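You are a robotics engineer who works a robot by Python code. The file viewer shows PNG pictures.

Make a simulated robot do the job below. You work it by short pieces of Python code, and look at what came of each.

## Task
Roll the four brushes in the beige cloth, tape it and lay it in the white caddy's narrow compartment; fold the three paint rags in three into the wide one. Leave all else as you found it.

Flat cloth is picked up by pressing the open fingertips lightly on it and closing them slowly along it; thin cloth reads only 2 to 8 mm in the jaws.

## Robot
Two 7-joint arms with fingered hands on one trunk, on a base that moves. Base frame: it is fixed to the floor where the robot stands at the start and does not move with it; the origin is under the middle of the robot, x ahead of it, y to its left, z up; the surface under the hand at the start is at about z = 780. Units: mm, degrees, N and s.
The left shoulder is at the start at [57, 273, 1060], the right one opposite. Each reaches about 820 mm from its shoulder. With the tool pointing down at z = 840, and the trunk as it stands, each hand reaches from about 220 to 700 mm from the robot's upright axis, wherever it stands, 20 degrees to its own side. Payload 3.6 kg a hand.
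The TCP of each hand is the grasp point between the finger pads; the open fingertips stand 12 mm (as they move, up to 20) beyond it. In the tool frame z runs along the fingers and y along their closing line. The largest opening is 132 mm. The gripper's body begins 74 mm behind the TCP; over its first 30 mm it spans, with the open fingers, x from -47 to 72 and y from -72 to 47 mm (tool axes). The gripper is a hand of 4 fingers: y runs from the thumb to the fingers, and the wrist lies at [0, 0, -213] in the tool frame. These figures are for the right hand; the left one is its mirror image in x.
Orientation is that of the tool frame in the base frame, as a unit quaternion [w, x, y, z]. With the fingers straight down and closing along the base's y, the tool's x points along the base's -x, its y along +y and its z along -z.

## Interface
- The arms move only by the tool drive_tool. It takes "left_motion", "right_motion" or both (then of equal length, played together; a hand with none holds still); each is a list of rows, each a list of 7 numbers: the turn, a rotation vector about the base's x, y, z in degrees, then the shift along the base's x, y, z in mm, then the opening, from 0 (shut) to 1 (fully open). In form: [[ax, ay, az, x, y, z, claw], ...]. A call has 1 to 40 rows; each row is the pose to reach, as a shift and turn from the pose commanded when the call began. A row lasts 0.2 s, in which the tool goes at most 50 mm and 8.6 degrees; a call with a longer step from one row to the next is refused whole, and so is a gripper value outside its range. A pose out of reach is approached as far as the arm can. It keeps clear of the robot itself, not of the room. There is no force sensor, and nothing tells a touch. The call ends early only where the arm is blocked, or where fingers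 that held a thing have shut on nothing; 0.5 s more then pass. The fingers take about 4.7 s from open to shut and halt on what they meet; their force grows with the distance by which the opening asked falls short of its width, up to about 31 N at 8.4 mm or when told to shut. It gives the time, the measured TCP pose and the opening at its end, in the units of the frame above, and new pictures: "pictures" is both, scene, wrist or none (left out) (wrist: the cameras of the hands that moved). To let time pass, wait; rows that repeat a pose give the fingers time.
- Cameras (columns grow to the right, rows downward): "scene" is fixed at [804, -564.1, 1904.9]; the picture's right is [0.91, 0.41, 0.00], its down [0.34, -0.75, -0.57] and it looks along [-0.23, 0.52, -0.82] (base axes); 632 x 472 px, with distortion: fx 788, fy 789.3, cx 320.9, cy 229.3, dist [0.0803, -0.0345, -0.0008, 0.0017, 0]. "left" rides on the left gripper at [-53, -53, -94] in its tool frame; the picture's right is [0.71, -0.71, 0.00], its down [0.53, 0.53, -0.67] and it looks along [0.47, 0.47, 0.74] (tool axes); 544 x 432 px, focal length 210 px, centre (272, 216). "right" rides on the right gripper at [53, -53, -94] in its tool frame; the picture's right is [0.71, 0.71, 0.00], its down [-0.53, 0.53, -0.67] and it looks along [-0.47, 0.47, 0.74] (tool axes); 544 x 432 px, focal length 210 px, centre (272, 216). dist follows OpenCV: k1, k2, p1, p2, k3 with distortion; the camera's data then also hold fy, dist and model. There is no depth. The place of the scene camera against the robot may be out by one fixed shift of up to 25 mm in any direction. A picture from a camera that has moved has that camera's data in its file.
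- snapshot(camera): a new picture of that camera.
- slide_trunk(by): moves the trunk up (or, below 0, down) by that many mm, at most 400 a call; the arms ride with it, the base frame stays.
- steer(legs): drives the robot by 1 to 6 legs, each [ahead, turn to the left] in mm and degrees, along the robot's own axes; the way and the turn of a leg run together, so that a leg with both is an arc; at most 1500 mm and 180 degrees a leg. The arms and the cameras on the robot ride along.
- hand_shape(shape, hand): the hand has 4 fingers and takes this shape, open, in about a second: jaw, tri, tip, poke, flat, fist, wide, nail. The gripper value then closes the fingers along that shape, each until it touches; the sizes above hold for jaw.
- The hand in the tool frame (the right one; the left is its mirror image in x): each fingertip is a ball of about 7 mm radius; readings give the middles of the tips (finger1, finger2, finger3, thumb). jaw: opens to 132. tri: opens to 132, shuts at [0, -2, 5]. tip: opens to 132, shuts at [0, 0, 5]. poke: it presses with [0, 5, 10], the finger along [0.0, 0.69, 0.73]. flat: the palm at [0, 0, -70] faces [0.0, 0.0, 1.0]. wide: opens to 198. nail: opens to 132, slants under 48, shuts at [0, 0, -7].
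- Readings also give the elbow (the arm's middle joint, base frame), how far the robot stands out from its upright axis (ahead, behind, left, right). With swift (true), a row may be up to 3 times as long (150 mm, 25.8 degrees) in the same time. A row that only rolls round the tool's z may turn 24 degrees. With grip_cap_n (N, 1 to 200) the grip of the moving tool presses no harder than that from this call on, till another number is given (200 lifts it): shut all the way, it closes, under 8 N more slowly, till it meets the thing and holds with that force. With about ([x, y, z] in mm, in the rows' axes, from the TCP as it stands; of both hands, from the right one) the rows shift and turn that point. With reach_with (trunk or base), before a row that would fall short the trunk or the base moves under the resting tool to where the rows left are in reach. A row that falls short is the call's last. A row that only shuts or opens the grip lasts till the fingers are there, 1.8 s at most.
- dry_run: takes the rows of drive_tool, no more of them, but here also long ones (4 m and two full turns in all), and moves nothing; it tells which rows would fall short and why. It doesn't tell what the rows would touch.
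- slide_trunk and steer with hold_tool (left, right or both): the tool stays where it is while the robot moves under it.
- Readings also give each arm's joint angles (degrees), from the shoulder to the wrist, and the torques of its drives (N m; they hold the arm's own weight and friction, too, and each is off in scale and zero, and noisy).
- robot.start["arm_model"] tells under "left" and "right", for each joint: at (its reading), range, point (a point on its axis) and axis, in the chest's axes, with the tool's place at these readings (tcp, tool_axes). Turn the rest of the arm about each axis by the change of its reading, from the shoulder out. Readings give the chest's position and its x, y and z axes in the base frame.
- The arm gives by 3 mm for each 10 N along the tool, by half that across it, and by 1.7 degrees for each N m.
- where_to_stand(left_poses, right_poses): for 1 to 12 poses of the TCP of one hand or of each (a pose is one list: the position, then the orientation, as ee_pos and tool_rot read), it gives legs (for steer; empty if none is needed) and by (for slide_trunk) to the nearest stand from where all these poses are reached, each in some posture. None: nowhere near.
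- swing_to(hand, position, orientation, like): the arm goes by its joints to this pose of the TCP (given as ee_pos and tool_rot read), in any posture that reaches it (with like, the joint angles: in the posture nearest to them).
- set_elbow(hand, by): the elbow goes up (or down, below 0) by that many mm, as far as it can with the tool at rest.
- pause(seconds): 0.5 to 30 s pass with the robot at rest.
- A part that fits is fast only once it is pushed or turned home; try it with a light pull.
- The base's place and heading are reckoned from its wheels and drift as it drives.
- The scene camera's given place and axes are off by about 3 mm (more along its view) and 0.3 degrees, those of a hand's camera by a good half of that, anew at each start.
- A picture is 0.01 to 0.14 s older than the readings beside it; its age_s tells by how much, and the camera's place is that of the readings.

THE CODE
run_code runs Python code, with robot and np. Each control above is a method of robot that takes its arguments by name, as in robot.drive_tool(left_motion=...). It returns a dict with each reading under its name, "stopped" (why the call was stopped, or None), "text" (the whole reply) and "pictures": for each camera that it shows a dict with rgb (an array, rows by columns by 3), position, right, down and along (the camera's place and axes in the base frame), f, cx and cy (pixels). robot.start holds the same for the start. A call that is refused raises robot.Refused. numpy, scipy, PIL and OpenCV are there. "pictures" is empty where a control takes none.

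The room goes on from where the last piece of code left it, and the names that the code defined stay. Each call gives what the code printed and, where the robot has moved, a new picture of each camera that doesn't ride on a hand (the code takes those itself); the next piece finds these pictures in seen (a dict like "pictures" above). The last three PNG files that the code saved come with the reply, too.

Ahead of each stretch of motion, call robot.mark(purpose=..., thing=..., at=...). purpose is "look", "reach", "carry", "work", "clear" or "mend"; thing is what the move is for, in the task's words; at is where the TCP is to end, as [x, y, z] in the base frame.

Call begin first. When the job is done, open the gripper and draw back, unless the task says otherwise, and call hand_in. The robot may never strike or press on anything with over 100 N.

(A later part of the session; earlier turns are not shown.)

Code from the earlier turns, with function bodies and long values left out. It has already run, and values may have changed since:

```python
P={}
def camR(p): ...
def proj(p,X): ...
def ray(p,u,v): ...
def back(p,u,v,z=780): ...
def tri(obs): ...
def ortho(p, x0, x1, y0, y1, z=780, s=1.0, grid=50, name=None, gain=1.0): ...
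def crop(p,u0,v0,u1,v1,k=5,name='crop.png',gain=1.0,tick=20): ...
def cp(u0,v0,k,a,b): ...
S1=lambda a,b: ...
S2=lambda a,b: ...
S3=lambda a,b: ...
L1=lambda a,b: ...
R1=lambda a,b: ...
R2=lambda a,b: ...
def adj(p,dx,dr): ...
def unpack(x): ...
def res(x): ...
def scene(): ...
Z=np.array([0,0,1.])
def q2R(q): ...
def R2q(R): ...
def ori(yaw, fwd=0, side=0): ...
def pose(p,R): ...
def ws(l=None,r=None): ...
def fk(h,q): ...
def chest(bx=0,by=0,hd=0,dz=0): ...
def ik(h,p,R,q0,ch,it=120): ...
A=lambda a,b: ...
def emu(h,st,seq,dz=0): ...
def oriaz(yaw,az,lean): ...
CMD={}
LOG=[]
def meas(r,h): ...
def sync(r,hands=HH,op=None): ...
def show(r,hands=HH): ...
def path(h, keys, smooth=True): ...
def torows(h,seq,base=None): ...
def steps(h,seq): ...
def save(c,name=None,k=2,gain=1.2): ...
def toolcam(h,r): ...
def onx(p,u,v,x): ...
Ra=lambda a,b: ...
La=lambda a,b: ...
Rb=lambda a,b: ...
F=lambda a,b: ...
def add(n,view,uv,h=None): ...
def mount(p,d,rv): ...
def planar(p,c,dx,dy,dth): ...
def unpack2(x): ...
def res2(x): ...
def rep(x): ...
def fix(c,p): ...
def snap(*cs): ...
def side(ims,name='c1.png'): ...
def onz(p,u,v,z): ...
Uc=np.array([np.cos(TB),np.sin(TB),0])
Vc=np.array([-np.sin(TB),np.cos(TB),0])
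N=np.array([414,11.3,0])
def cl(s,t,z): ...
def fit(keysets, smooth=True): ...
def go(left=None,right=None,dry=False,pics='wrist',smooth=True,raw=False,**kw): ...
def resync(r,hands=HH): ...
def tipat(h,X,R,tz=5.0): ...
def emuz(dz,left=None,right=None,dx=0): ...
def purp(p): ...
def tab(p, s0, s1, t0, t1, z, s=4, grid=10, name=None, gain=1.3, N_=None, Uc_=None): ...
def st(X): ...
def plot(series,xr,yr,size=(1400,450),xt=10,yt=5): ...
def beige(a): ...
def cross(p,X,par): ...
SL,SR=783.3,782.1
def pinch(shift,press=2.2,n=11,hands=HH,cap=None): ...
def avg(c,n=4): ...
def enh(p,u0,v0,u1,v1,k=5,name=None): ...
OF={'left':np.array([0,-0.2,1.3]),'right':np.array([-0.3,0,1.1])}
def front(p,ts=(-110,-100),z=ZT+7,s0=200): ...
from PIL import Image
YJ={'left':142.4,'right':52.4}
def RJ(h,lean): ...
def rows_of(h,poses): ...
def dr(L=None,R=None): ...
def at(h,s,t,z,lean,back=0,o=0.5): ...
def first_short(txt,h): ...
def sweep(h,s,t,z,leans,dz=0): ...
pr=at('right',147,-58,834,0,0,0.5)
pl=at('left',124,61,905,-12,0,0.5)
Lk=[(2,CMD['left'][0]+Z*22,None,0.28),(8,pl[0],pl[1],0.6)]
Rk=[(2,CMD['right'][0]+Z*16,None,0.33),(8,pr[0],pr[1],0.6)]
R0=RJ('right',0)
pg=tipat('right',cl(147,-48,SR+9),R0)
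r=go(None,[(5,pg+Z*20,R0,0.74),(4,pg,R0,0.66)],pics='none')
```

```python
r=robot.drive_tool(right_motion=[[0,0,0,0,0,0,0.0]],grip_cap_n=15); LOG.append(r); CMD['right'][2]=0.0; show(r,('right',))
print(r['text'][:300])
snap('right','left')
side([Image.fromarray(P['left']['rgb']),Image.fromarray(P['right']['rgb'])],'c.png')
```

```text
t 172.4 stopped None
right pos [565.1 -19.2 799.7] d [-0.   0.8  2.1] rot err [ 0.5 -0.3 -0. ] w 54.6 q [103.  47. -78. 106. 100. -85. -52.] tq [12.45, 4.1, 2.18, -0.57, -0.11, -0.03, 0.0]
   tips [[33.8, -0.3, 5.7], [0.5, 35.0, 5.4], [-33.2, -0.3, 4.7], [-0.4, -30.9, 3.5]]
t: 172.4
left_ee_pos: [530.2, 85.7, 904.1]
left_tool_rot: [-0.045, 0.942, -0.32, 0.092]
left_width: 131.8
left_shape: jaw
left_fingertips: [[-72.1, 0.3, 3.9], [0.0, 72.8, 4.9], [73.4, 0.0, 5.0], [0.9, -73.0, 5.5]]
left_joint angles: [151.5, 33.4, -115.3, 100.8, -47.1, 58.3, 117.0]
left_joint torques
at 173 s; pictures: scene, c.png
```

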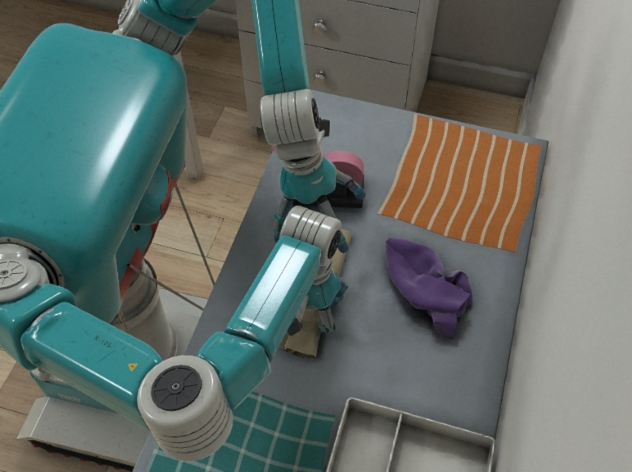

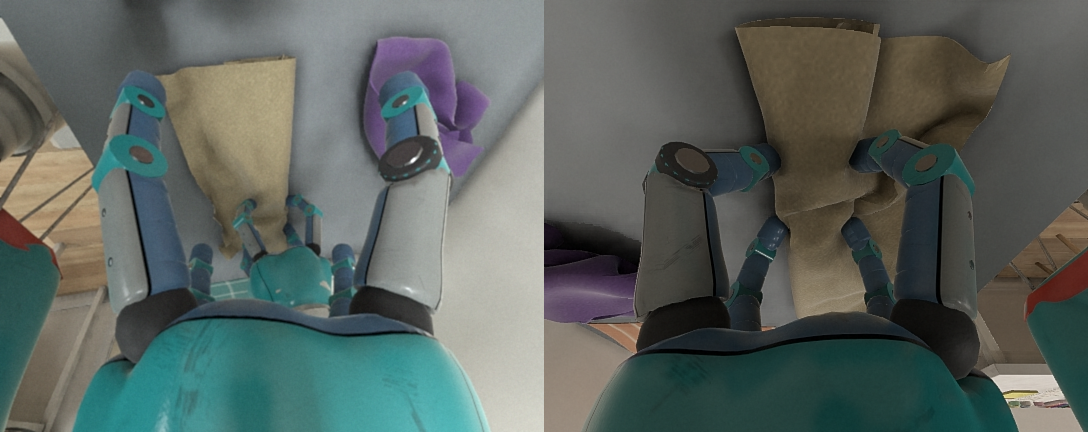

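```python
r=go(None,[(2,CMD['right'][0]-Z*3.5,None,0.0),(2,None,None,0.0)],pics='none',grip_cap_n=2)
```

```text
t 176.0 stopped None
right pos [565.5 -19.  799.7] d [0.4 1.  5.6] rot err [ 0.5 -0.4 -0. ] w 53.8 q [104.  47. -79. 106. 101. -84. -52.] tq [9.29, 2.88, 0.27, 0.17, -0.01, 0.0, 0.02]
   tips [[33.8, -0.3, 5.7], [0.5, 35.0, 5.4], [-33.2, -0.3, 4.7], [0.7, -32.0, 5.2]]
at 176 s; pictures: scene
```

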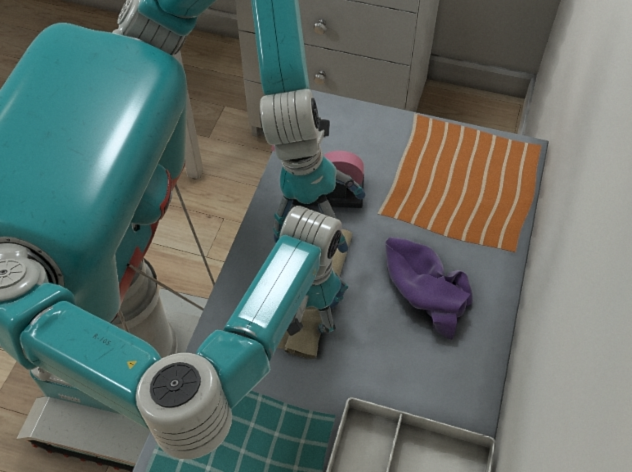

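```python
p=CMD['right'][0].copy(); p[2]=795.3
r=go(None,[(1,p,None,0.475),(2,None,None,0.475)],pics='none',grip_cap_n=10)
```

```text
t 177.8 stopped None
right pos [565.6 -20.1 795. ] d [ 0.5 -0.1 -0.3] rot err [ 0.3 -0.   0.1] w 65.1 q [103.  47. -79. 106. 101. -84. -52.] tq [14.87, 4.43, 2.93, -0.27, -0.04, -0.01, 0.13]
   tips [[38.9, 0.5, 4.7], [0.0, 38.6, 4.7], [-40.1, 0.3, 5.0], [0.2, -38.6, 5.0]]
at 178 s; pictures: scene
```

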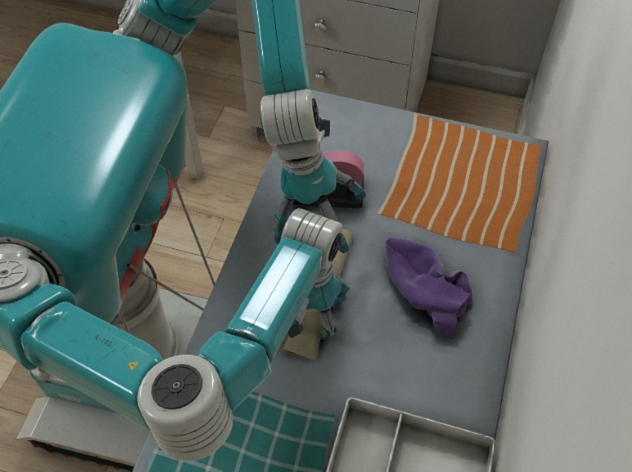

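```python
r=robot.drive_tool(right_motion=[[0,0,0,0,0,0,0.0]],grip_cap_n=12); LOG.append(r); CMD['right'][2]=0.0; show(r,('right',))
snap('right','left')
side([Image.fromarray(P['left']['rgb']),Image.fromarray(P['right']['rgb'])],'c.png')
```

```text
t 178.5 stopped None
right pos [564.  -19.6 797.2] d [-1.1  0.4  1.9] rot err [0.4 0.3 0.2] w 58.5 q [104.  47. -79. 106. 101. -84. -53.] tq [13.51, 5.31, 2.46, -1.0, -0.74, 0.01, 0.14]
   tips [[34.4, 0.0, 3.8], [0.2, 35.3, 4.3], [-35.4, -0.4, 3.8], [0.3, -35.2, 4.7]]
at 179 s; pictures: scene, c.png
```

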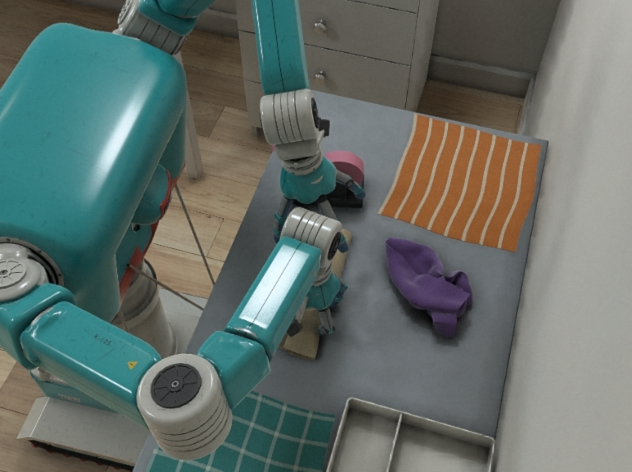

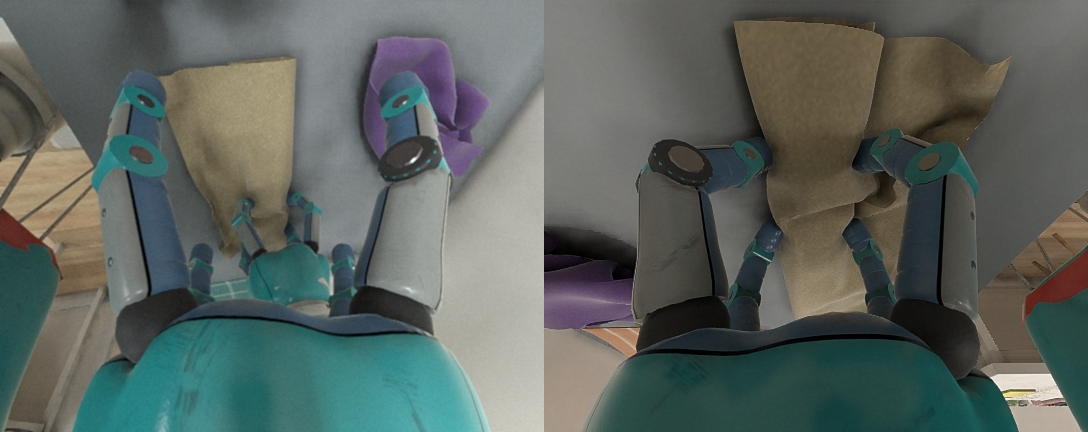

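```python
robot.mark(purpose='work',thing='beige cloth with the brushes',at=[float(x) for x in cl(150,-85,848)])
p=CMD['right'][0]+Z*24
r=go(None,[(6,p,RJ('right',6),0.0)],pics='none')
snap('right','left')
side([Image.fromarray(P['left']['rgb']),Image.fromarray(P['right']['rgb'])],'c.png')
crop(P['scene'],240,200,400,380,5,'a.png') if False else Image.fromarray(robot.snapshot(camera='scene')['pictures']['scene']['rgb'][200:390,230:400]).resize((850,950),Image.LANCZOS).save('a.png')
```

```text
t 180.2 stopped None
right pos [565.2 -20.1 818.1] d [ 0.1 -0.1 -1.2] rot err [ 0.2  0.  -0.1] w 56.9 q [104.  46. -77. 100. 108. -89. -57.] tq [17.01, 4.53, 4.06, -0.7, 0.1, -0.01, 0.0]
   tips [[33.9, 0.1, 5.4], [0.1, 34.7, 4.4], [-34.7, -0.2, 5.1], [0.3, -35.2, 4.7]]
at 180 s; pictures: scene, c.png, a.png
```

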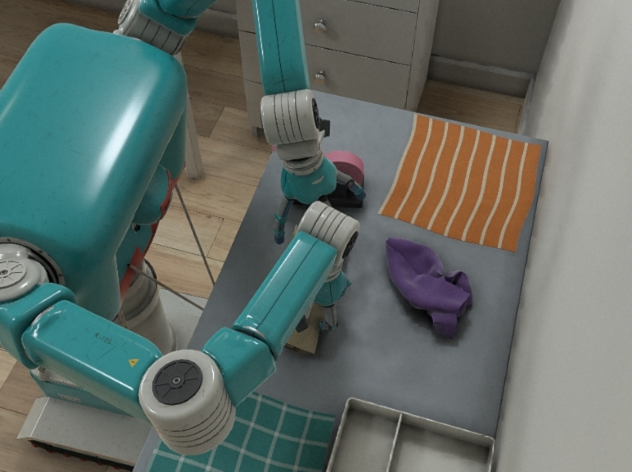

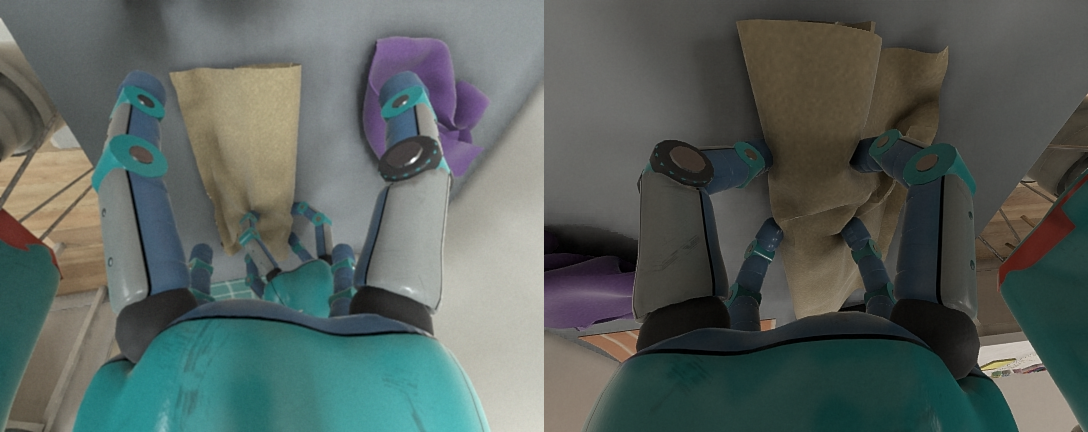

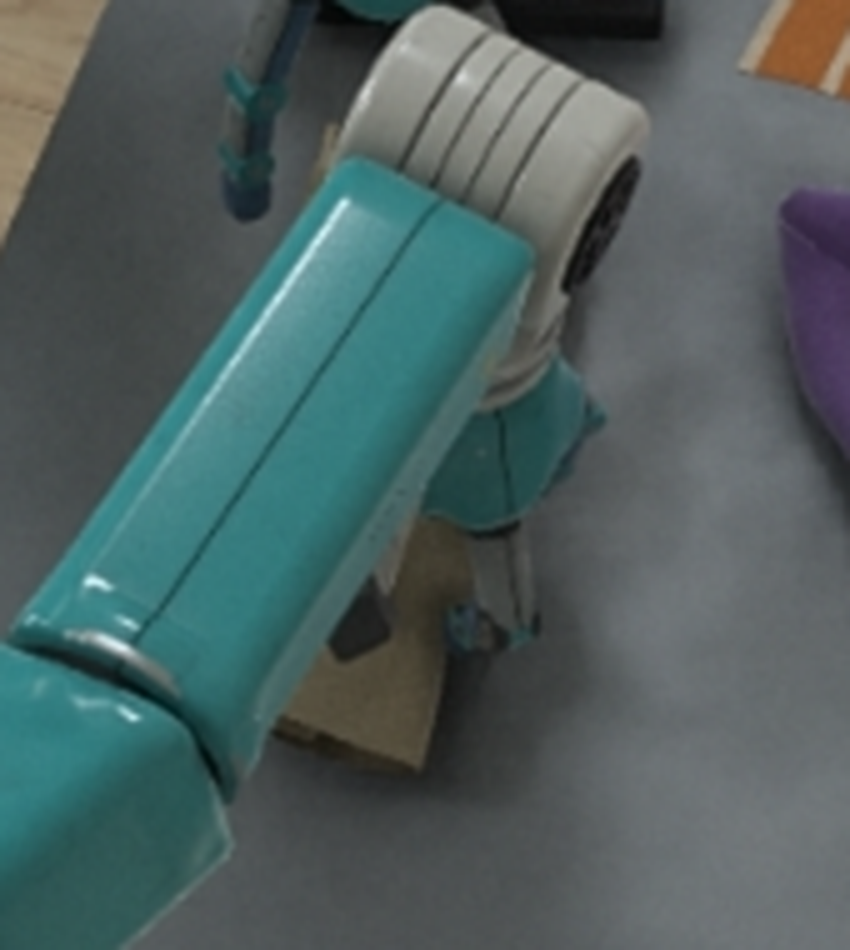

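```python
ZC=848; SC=150
pr=at('right',SC,-83,ZC,55); pl=at('left',SC,17,ZC,-76,55,0.79)
prm=at('right',149,-62,840,26); plm=at('left',SC,42,ZC+12,-45,62,0.88)
Rk=[(7,prm[0],prm[1],0.0),(8,pr[0],pr[1],0.0)]
Lk=[(7,plm[0],plm[1],0.88),(8,pl[0],pl[1],0.79)]
print(go(Lk,Rk,dry=True))
# whole chain
Ls=[plm,pl,at('left',SC,17,ZC,-76),at('left',SC,17,ZC,-76),at('left',160,17,ZC,-25),at('left',160,17,ZC,30),at('left',160,17,ZC,30),at('left',160,30,ZC+10,25,40),at('left',150,50,ZC+30,0,50)]
Rs=[prm,pr,pr,at('right',SC,-90,ZC+5,45,35),at('right',160,-125,ZC+5,-15,45),at('right',160,-83,ZC,-80,50),at('right',160,-83,ZC,-80),at('right',160,-83,ZC,-80),at('right',150,-83,ZC-30,45)]
print(dr(Ls,Rs))
```

```text
15 rows {'left': (np.float64(8.6), np.float64(4.7)), 'right': (np.float64(4.2), np.float64(3.6))}
left hand would fall short: row 13, 14, 15 (row 13: joint 6, 7 at its end (1 is at the shoulder); short by 4.0 mm and 2.0 degrees; the last pose is in reach with the trunk moved by -150.0 mm; with reach_with the robot looks for a place from which the rows are in reach)
left fingertips at the last pose, as now bent (base frame): [[494.0, 89.0, 808.0], [507.0, -14.0, 809.0], [532.0, -10.0, 909.0], [519.0, 92.0, 908.0]]
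right fingertips at the last pose, as now bent (base frame): [[557.0, -80.0, 864.0], [551.0, -33.0, 864.0], [579.0, -28.0, 824.0], [585.0, -77.0, 824.0]]
left hand would fall short: row 13, 14, 15 (row 13: joint 6, 7 at its end (1 is at the shoulder); short by 4.0 mm and 2.0 degrees; the last pose is in reach with the trunk moved by -150.0 mm; with reach_with the robot looks for a place from which the rows are in reach)
left fingertips at the last pose, as now bent (base frame): [[494.0, 89.0, 808.0], [507.0, -14.0, 809.0], [532.0, -10.0, 909.0], [519.0, 92.0, 908.0]]
right fingertips at the last pose, as now bent (base frame): [[557.0, -80.0, 864.0], [551.0, -33.0, 864.0], [579.0, -28.0, 824.0], [585.0, -77.0, 824.0]]
left hand would fall short: row 2, 3 (row 2: joint 6, 7 at its end (1 is at the shoulder); short by 16.0 mm and 10.0 degrees; another posture of the arm reaches the last pose; with reach_with the robot looks for a place from which the rows are in reach)
right hand would fall short: row 6, 7, 8, 9 (row 6: joint 1, 4 at its end (1 is at the shoulder); short by 36.0 mm and 34.0 degrees; another posture of the arm reaches the last pose; with reach_with the robot looks for a place from which the rows are in reach)
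left fingertips at the last pose, as now bent (base frame): [[500.0, 122.0, 921.0], [513.0, 20.0, 922.0], [615.0, 33.0, 922.0], [602.0, 136.0, 921.0]]
right fingertips at the last pose, as now bent (base frame): [[555.0, -81.0, 830.0], [549.0, -33.0, 831.0], [583.0, -28.0, 796.0], [589.0, -77.0, 796.0]]
at 180 s; pictures: scene
```

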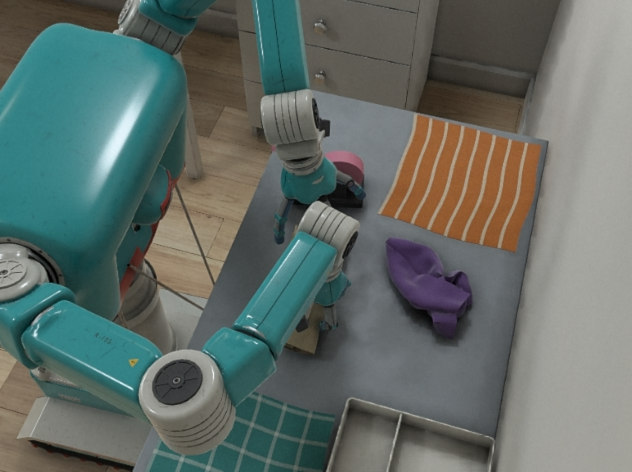

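```python
for yl in (142.4,52.4):
  YJ['left']=yl
  for SC in (150,160):
    hi=55 if SC==150 else 52
    Ls=[at('left',SC,42,ZC+12,-40,55),at('left',SC,17,ZC,-62,40),at('left',SC,17,ZC,-78),at('left',SC,17,ZC,-78),at('left',160,17,ZC,-50),at('left',160,17,ZC,-25),at('left',165,17,ZC,5),at('left',165,17,ZC,30),at('left',165,17,ZC,30),at('left',160,35,ZC+10,25,40),at('left',150,50,ZC+30,0,50)]
    Rs=[at('right',149,-62,840,26),at('right',SC,-83,ZC,hi),at('right',SC,-83,ZC,hi),at('right',SC,-90,ZC,45),at('right',160,-110,ZC,15),at('right',160,-115,ZC,-15),at('right',165,-105,ZC,-50),at('right',165,-83,ZC,-80),at('right',165,-83,ZC,-80),at('right',160,-83,ZC,-20),at('right',150,-83,ZC-30,45)]
    print(yl,SC,dr(Ls,Rs).split('left fingertips')[0])
```

```text
142.4 150 every row is in reach

142.4 160 every row is in reach

52.4 150 every row is in reach

52.4 160 every row is in reach
at 180 s; pictures: scene
```

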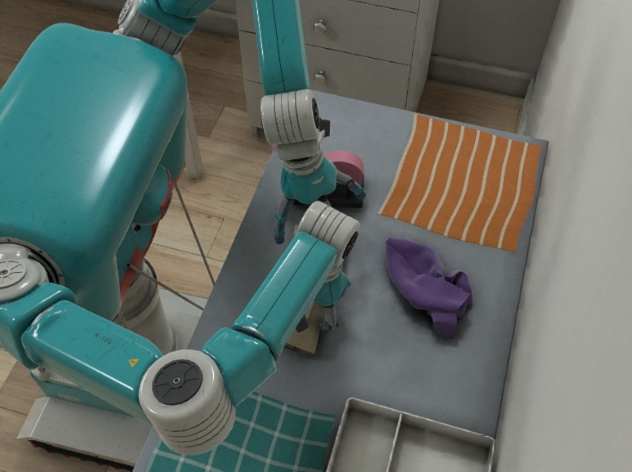

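```python
YJ['left']=142.4; SC=152
pr=at('right',SC,-83,ZC,55); pl=at('left',SC,20,ZC,-62,42,0.79)
prm=at('right',149,-62,840,28); plm=at('left',SC,44,ZC+12,-38,56,0.88)
Rk=[(7,prm[0],prm[1],0.0),(8,pr[0],pr[1],0.0)]
Lk=[(7,plm[0],plm[1],0.88),(8,pl[0],pl[1],0.79)]
t=go(Lk,Rk,dry=True)
if t.startswith('every'):
    r=go(Lk,Rk,pics='none')
    snap()
    Image.fromarray(P['left']['rgb']).resize((1088,864),Image.LANCZOS).save('left.png')
    Image.fromarray(np.clip(P['right']['rgb']*1.4,0,255).astype('uint8')).resize((1088,864),Image.LANCZOS).save('right.png')
    Image.fromarray(P['scene']['rgb'][200:390,230:400]).resize((850,950),Image.LANCZOS).save('a.png')
```

```text
15 rows {'left': (np.float64(7.6), np.float64(3.7)), 'right': (np.float64(4.2), np.float64(3.4))}
every row is in reach
left fingertips at the last pose, as now bent (base frame): [[500.0, 92.0, 818.0], [513.0, -10.0, 819.0], [561.0, -4.0, 910.0], [548.0, 99.0, 909.0]]
right fingertips at the last pose, as now bent (base frame): [[559.0, -80.0, 864.0], [553.0, -32.0, 864.0], [581.0, -28.0, 824.0], [587.0, -77.0, 824.0]]
t 185.2 stopped None
left pos [526.2  43.6 866.3] d [ 0.2  0.  -1.4] rot err [ 0.1  0.1 -0.1] w 102.2 q [ 119.   19.  -86.  124. -130.  107.  172.] tq [11.69, 4.66, 4.27, -1.15, -0.25, 0.35, 0.08]
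   tips [[-58.0, -0.1, 5.0], [-0.8, 58.7, 5.2], [58.0, 0.3, 4.8], [0.2, -59.6, 5.8]]
right pos [573.9 -54.1 846.4] d [-0.4  0.1 -1.6] rot err [ 0.  -0.3 -0. ] w 56.9 q [ 112.   32. -111.   56.  160. -115.  -93.] tq [19.98, 6.17, 2.41, -1.78, 0.33, -0.26, 0.09]
   tips [[33.9, 0.1, 5.4], [0.1, 34.7, 4.4], [-34.4, -0.4, 5.3], [0.3, -35.2, 4.7]]
at 186 s; pictures: scene, left.png, right.png, a.png
```

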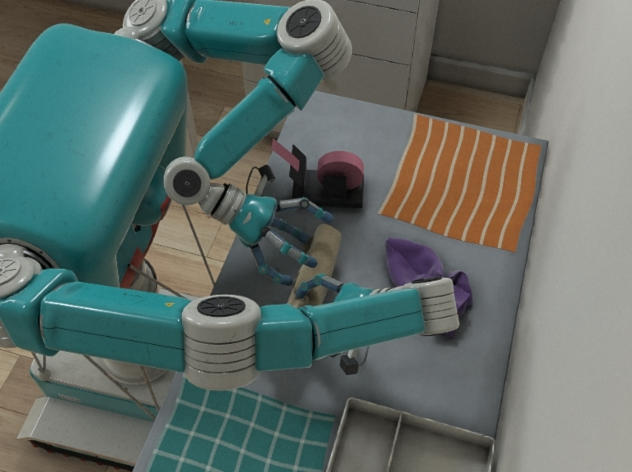

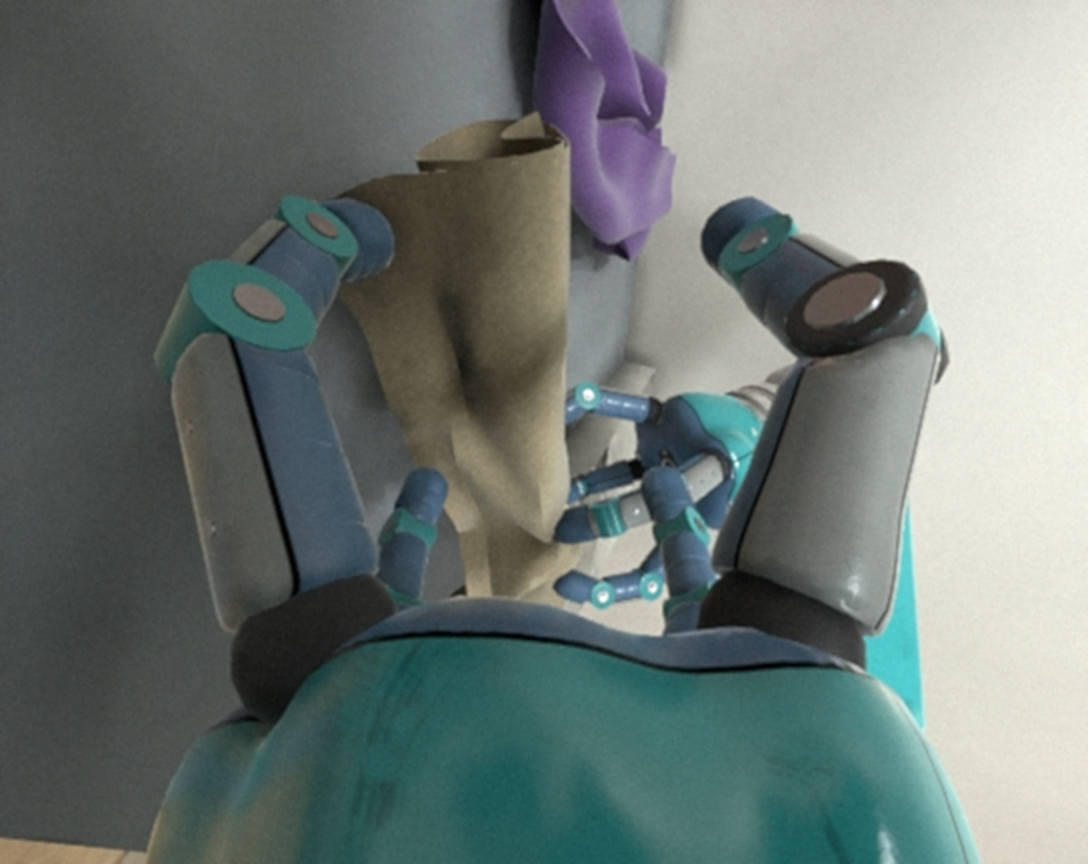

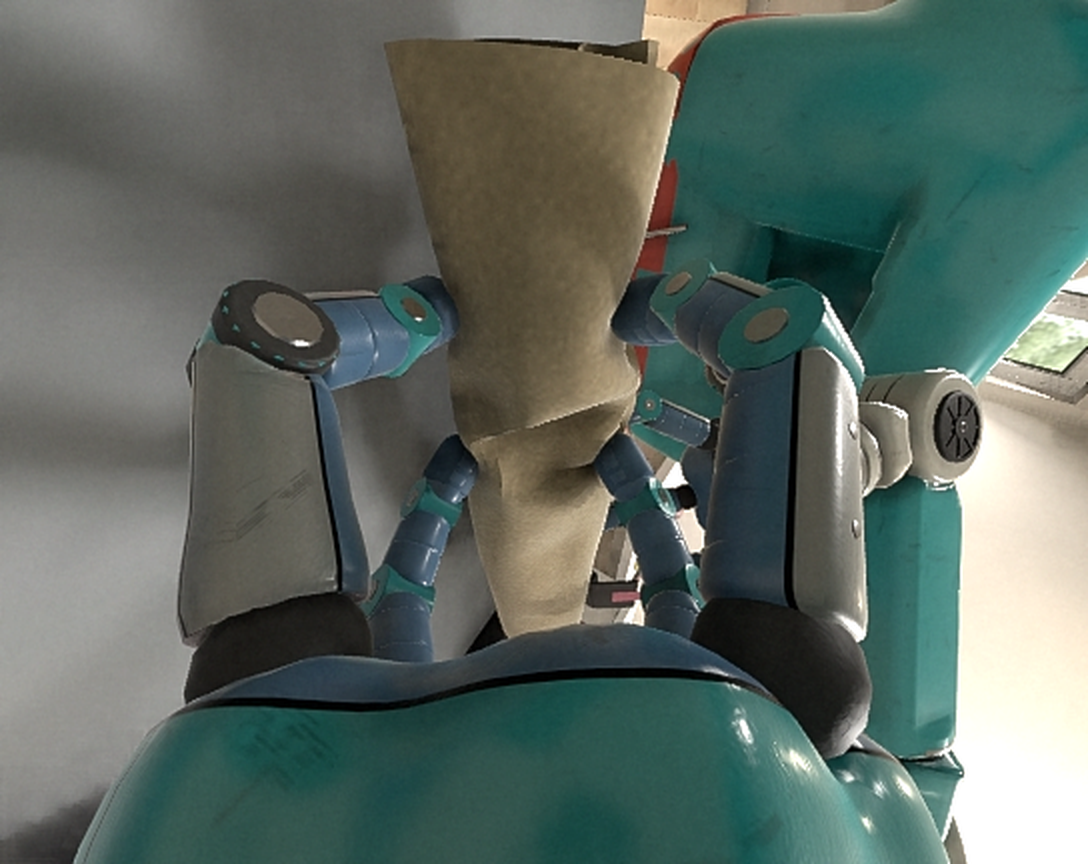

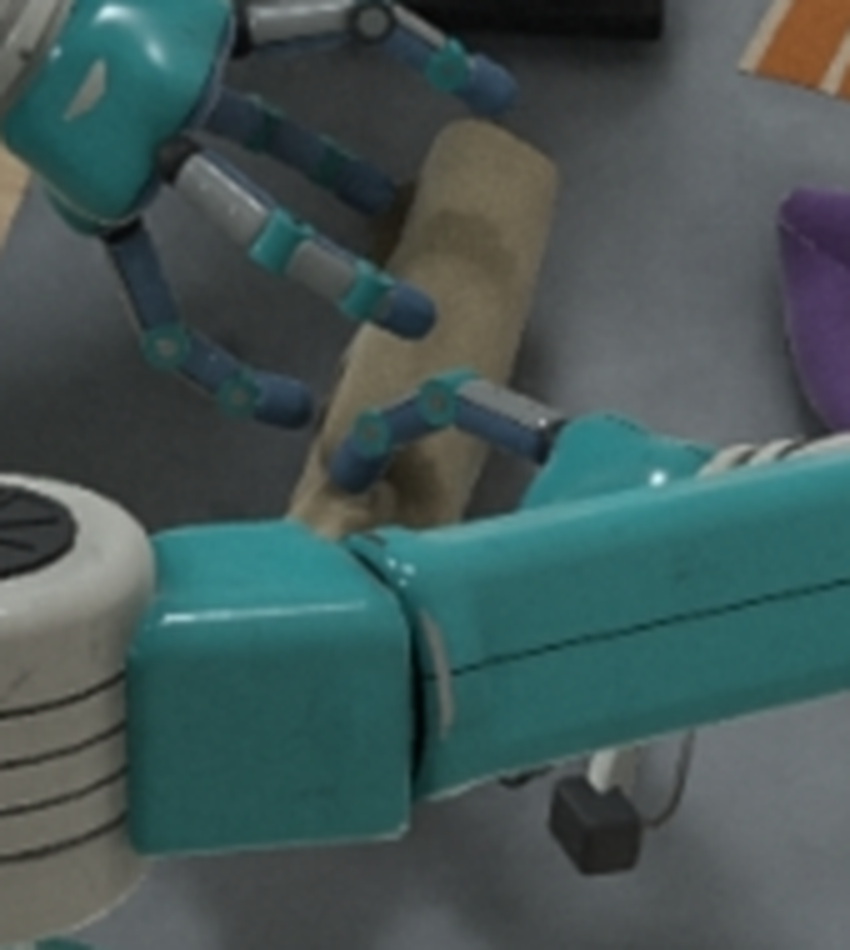

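```python
from PIL import ImageDraw
def ray(p,u,v):
    o=np.asarray(p['position'],float)
    z=o[2]-100
    X=back(p,u,v,z); d=np.asarray(X)-o
    # make sure that it looks along the camera
    if d@np.asarray(p['along'])<0: d=-d
    return o,d/np.linalg.norm(d)
def stz(X): X=np.asarray(X,float); return np.array([(X-N)[:2]@Uc[:2] if len(N)==3 else (X[:2]-N)@Uc[:2], (X[:2]-np.asarray(N)[:2])@Vc[:2], X[2]])
def xsec(items,c,half=70,k=6,name='a.png',extra=()):
    im=Image.new('RGB',(2*half*k,2*half*k),'white'); d=ImageDraw.Draw(im)
    f=lambda s,z:((s-c[0]+half)*k,(c[1]+half-z)*k)
    for g in range(-300,1300,10):
        d.line([f(g,0),f(g,2000)],fill=(230,230,230)); d.text((f(g,0)[0]+1,0),str(g),fill='black')
        d.line([f(-500,g),f(900,g)],fill=(230,230,230)); d.text((0,f(0,g)[1]),str(g),fill='black')
    for p,u,v,col in items:
        o,dd=ray(p,u,v); a=stz(o); b=stz(o+dd*100)-a
        lam=((c[0]-a[0])*b[0]+(c[1]-a[2])*b[2])/(b[0]**2+b[2]**2)
        m=a+lam*b; n=np.hypot(b[0],b[2]); e=b/n*45
        d.line([f(m[0]-e[0],m[2]-e[2]),f(m[0]+e[0],m[2]+e[2])],fill=col,width=2)
        d.text(f(m[0]+e[0],m[2]+e[2]),'t%.0f'%m[1],fill=col)
    for s,z,rr,col in extra: d.ellipse([*f(s-rr,z+rr),*f(s+rr,z-rr)],outline=col)
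    im.save(name)
def tipsb(r,h):
    p,R=meas(r,h)[:2]
    return [stz(p+R.apply(x)) for x in r[h+'_fingertips']]
it=[(P['left'],u/2,v/2,'red') for u,v in ((570,145),(567,300),(563,450),(417,158))]+[(P['left'],u/2,v/2,'orange') for u,v in ((342,195),(350,290),(405,440),(465,530))]
it+=[(P['right'],u/2,v/2,'green') for u,v in ((508,635),(490,570),(583,625),(597,560))]
it+=[(P['scene'],230+u/5-.4,200+v/5-.4,'blue') for u,v in ((557,175),(525,330),(470,500),(440,130),(400,230),(345,360))]
T=tipsb(r,'left')+tipsb(r,'right'); print(np.round(T,1))
xsec(it,(145,840),extra=[(x[0],x[2],7,'black') for x in T])
```

```text
[[  99.7   60.3  827.6]
 [ 100.4  -21.7  826.9]
 [ 139.   -21.2  900.3]
 [ 139.6   62.1  900.7]
 [ 133.7 -107.1  862.8]
 [ 133.5  -58.7  864.1]
 [ 161.2  -58.5  823.4]
 [ 162.4 -107.6  823.4]]
Traceback (most recent call last):
  File "code94", line 5, in ray
    X=back(p,u,v,z); d=np.asarray(X)-o
  File "code2", line 24, in back
    d=ray(p,u,v); o=np.asarray(p['position']); return o+d*(z-o[2])/d[2]
  File "code94", line 5, in ray
    X=back(p,u,v,z); d=np.asarray(X)-o
  File "code2", line 24, in back
    d=ray(p,u,v); o=np.asarray(p['position']); return o+d*(z-o[2])/d[2]
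RecursionError: maximum recursion depth exceeded
at 186 s; pictures: none, as the robot has not moved
```

```python
import cv2
print({k:(v if k!='rgb' else None) for k,v in P['scene'].items()})
def ray(p,u,v):
    f=p['f']; fy=p.get('fy',f)
    if p.get('dist') is not None:
        K=np.array([[f,0,p['cx']],[0,fy,p['cy']],[0,0,1.]])
        x,y=cv2.undistortPoints(np.array([[[u,v]]],float),K,np.array(p['dist'],float))[0,0]
    else: x,y=(u-p['cx'])/f,(v-p['cy'])/fy
    d=x*np.asarray(p['right'])+y*np.asarray(p['down'])+np.asarray(p['along'])
    return d/np.linalg.norm(d)
for c in ('scene','left','right'):
    X=back(P[c],100,150,790); print(c,proj(P[c],X))
def xsec(items,c,half=70,k=6,name='a.png',extra=()):
    im=Image.new('RGB',(2*half*k,2*half*k),'white'); d=ImageDraw.Draw(im)
    f=lambda s,z:((s-c[0]+half)*k,(c[1]+half-z)*k)
    for g in range(-300,1300,10):
        d.line([f(g,0),f(g,2000)],fill=(230,230,230)); d.text((f(g,0)[0]+1,0),str(g),fill='black')
        d.line([f(-500,g),f(900,g)],fill=(230,230,230)); d.text((0,f(0,g)[1]),str(g),fill='black')
    for p,u,v,col in items:
        o=np.asarray(p['position'],float); dd=ray(p,u,v); a=stz(o); b=stz(o+dd*100)-a
        lam=((c[0]-a[0])*b[0]+(c[1]-a[2])*b[2])/(b[0]**2+b[2]**2)
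        m=a+lam*b; n=np.hypot(b[0],b[2]); e=b/n*45
        d.line([f(m[0]-e[0],m[2]-e[2]),f(m[0]+e[0],m[2]+e[2])],fill=col,width=2)
        d.text(f(m[0]+e[0],m[2]+e[2]),'t%.0f'%m[1],fill=col)
    for s,z,rr,col in extra: d.ellipse([*f(s-rr,z+rr),*f(s+rr,z-rr)],outline=col)
    im.save(name)
xsec(it,(145,840),extra=[(x[0],x[2],7,'black') for x in T])
```

```text
{'position': array([ 823.72002135, -572.20300952, 1908.41814084]), 'right': array([0.91597528, 0.40123424, 0.00078588]), 'down': array([ 0.33046497, -0.75320725, -0.56877832]), 'along': array([-0.22760214,  0.5212609 , -0.82250704]), 'f': 788.0, 'cx': 320.9, 'cy': 229.3, 'fy': 789.3, 'dist': array([ 0.0803, -0.0345, -0.0008,  0.0017,  0.    ]), 'model': 'radial', 'age_s': 0.083, 'rgb': None}
scene [100.02173815 149.98462577]
left [ 99.99821775 149.98244735]
right [100.00731555 150.01741387]
at 186 s; pictures: a.png
```

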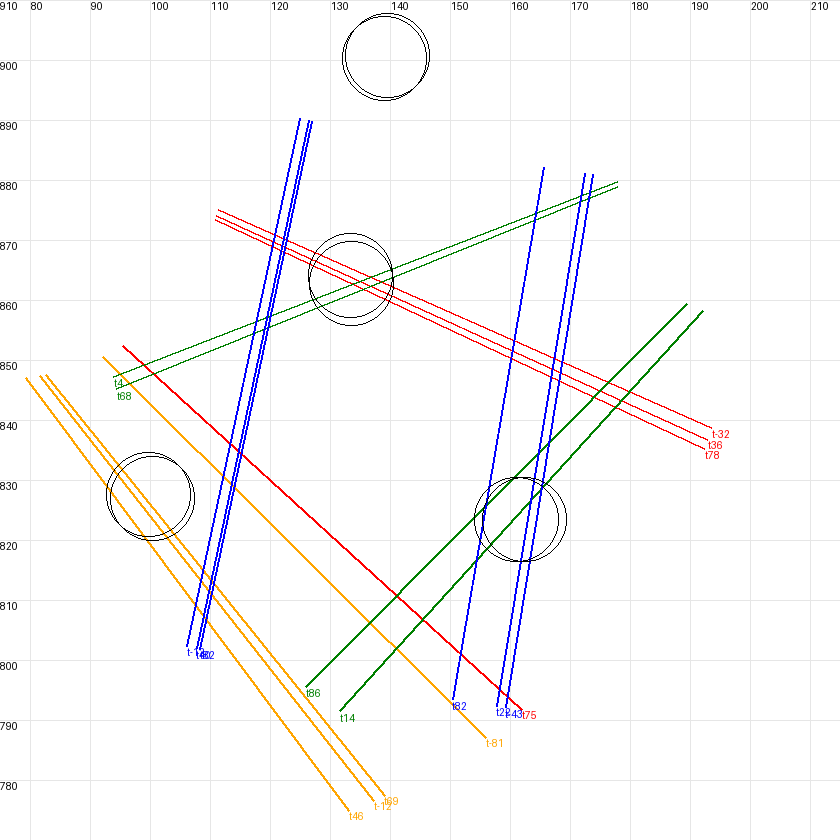

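```python
RL=RJ('left',-68)
pl=cl(139.5,17,839.5)
robot.mark(purpose='reach',thing='beige cloth with the brushes',at=[float(x) for x in pl])
Lk=[(7,pl,RL,0.54)]
t=go(Lk,None,dry=True)
if t.startswith('every'):
    r=go(Lk,None,pics='none')
    snap('left'); i1=Image.fromarray(P['left']['rgb'])
    r=robot.drive_tool(left_motion=[[0,0,0,0,0,0,0.0]],grip_cap_n=12); LOG.append(r); CMD['left'][2]=0.0; show(r)
    snap()
    side([i1,Image.fromarray(P['left']['rgb'])],'left.png')
    Image.fromarray(np.clip(P['right']['rgb']*1.4,0,255).astype('uint8')).resize((1088,864),Image.LANCZOS).save('right.png')
    Image.fromarray(P['scene']['rgb'][200:390,230:400]).resize((850,950),Image.LANCZOS).save('a.png')
```

```text
7 rows {'left': (np.float64(5.4), np.float64(0.9))}
every row is in reach
left fingertips at the last pose, as now bent (base frame): [[535.0, 83.0, 798.0], [545.0, 2.0, 798.0], [576.0, 6.0, 874.0], [566.0, 88.0, 874.0]]
t 187.6 stopped None
left pos [551.1  43.6 838. ] d [ 0.4 -0.1 -1.5] rot err [-0.1  0.   0.1] w 69.0 q [ 115.   16.  -92.  121. -142.  108.  173.] tq [12.23, 4.59, 4.75, -0.84, -0.24, 0.48, 0.11]
   tips [[-39.9, -0.6, 5.2], [-0.3, 38.8, 5.1], [40.4, 0.3, 4.4], [-0.4, -42.6, 5.4]]
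t 190.1 stopped stopped in row 1 (right hand): the held thing left the tool; the commanded pose is now the measured one
left pos [550.8  43.8 838.1] d [ 0.1  0.1 -1.4] rot err [-0.1  0.   0.1] w 10.1 q [ 115.   16.  -92.  121. -142.  108.  173.] tq [11.87, 3.99, 4.73, -0.81, -0.4, 0.41, 0.12]
   tips [[-12.3, -0.1, 6.4], [-0.8, 14.4, 6.8], [12.7, 0.5, 6.2], [0.1, -14.0, 5.8]]
right pos [574.2 -54.1 846.8] d [-0.1  0.1 -1.2] rot err [-0.  -0.1 -0.2] w 33.9 q [ 113.   32. -113.   56.  161. -115.  -93.] tq [18.85, 5.34, 2.17, -1.94, 0.28, -0.26, 0.05]
   tips [[17.4, 0.1, 3.2], [-0.2, 17.2, 2.6], [-16.6, -0.3, 2.3], [0.0, -21.0, 2.9]]
at 190 s; pictures: scene, left.png, right.png, a.png
```

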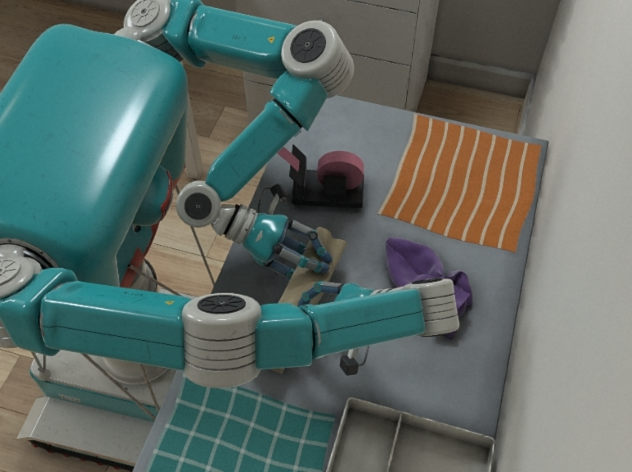

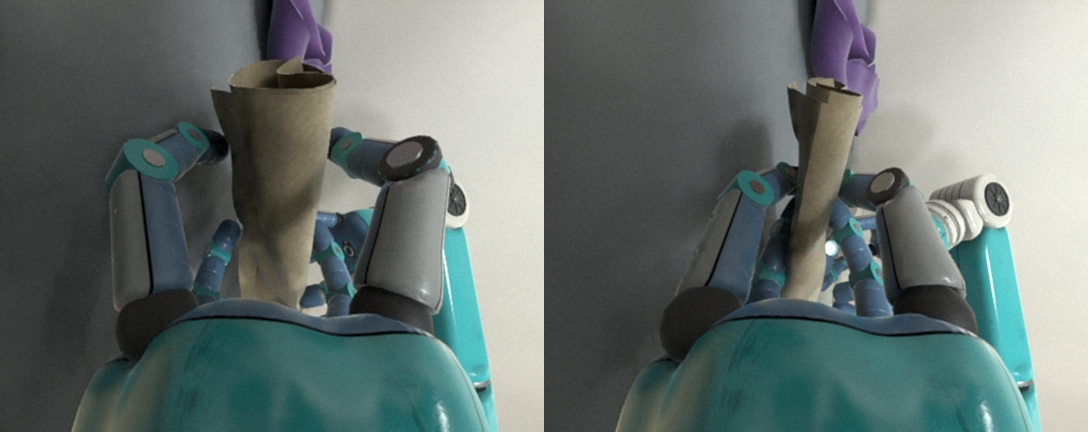

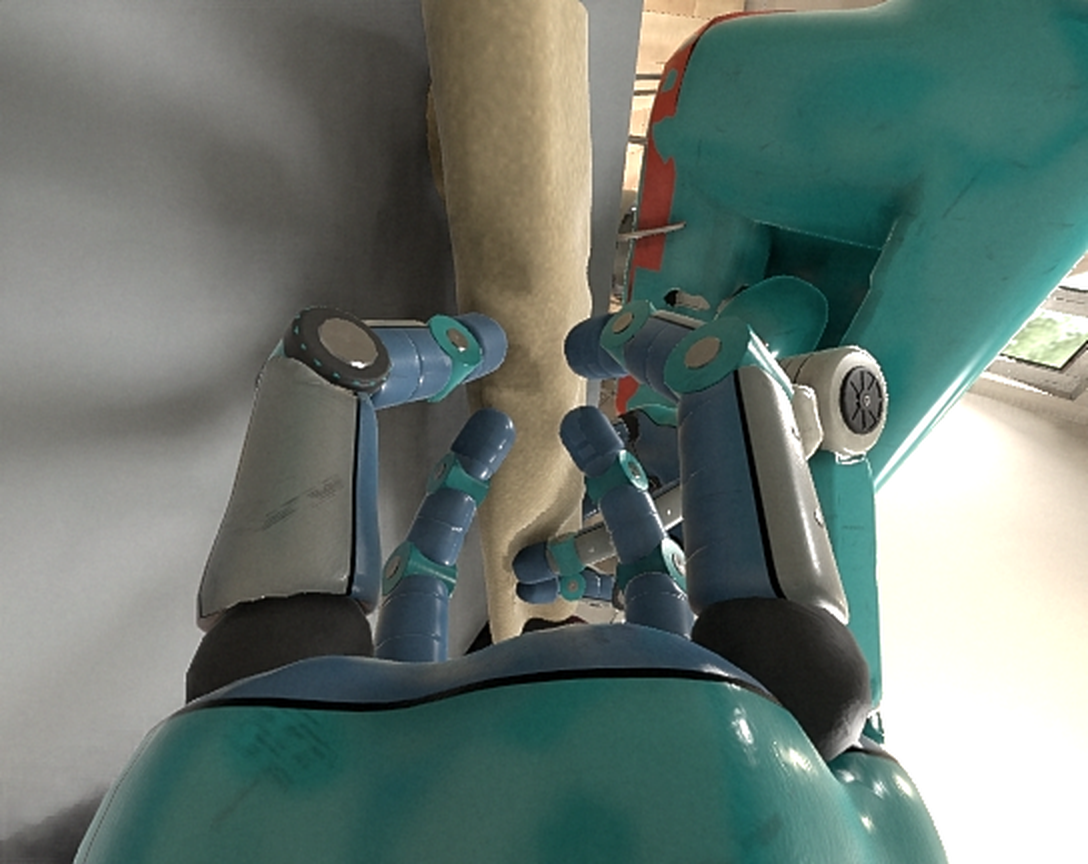

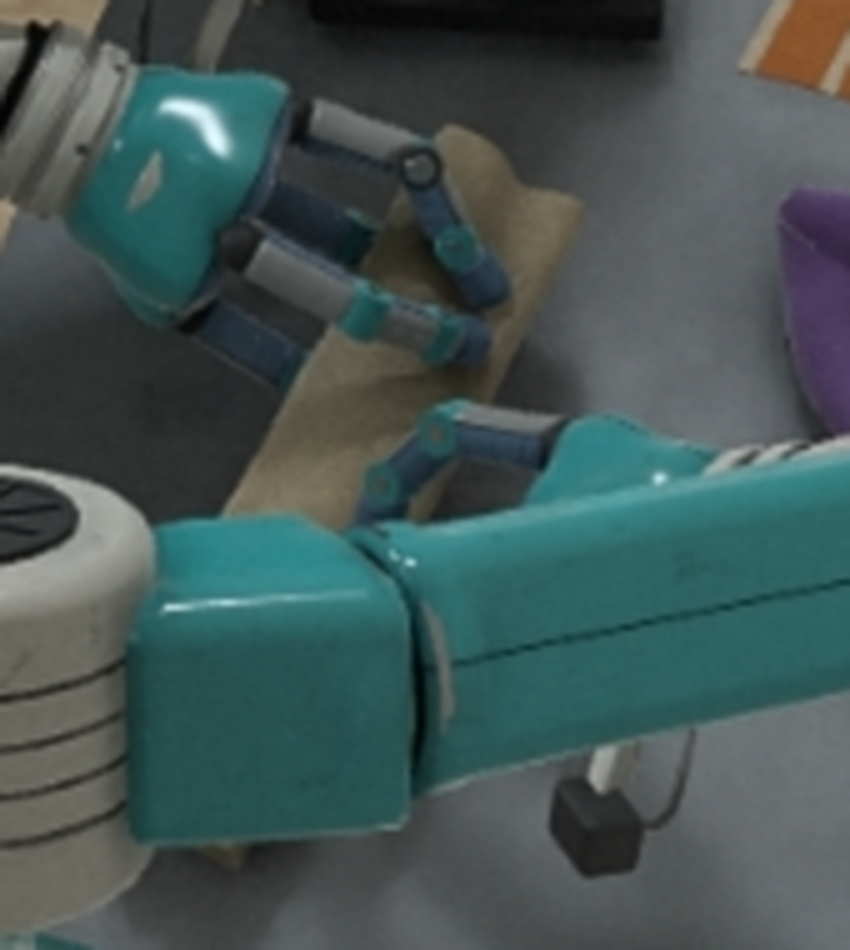

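```python
resync(r)
print(CMD['left'][2],CMD['right'][2])
snap()
Image.fromarray(P['left']['rgb'][40:330,150:420]).resize((945,1015),Image.LANCZOS).save('left.png')
Image.fromarray(np.clip(P['scene']['rgb'][215:400,235:380]*1.3,0,255).astype('uint8')).resize((870,1110),Image.LANCZOS).save('a.png')
it=[(P['right'],u/2,v/2,'green') for u,v in ((425,5),(455,280),(480,530),(495,635),(588,5),(590,280),(583,500))]
it+=[(P['scene'],230+u/5-.4,200+v/5-.4,'blue') for u,v in ((583,205),(500,370),(440,495),(440,130),(370,260),(295,380),(225,510),(240,865),(195,850))]
it+=[(P['left'],u-544,v,'red') for u,v in ((862,95),(848,160),(835,215),(822,295),(790,90),(795,170),(790,230),(783,290))]
T=tipsb(r,'left')+tipsb(r,'right'); print(np.round(T,1))
xsec(it,(135,830),extra=[(x[0],x[2],7,'black') for x in T],name='b.png')
```

```text
0.0 0.0
[[142.1  25.8 827.6]
 [142.    7.4 825.7]
 [148.7   7.9 843.8]
 [148.5  27.1 845.1]
 [142.3 -95.2 855. ]
 [142.7 -70.7 855.2]
 [156.8 -71.2 835.8]
 [158.2 -97.6 832.9]]
at 193 s; pictures: left.png, a.png, b.png
```

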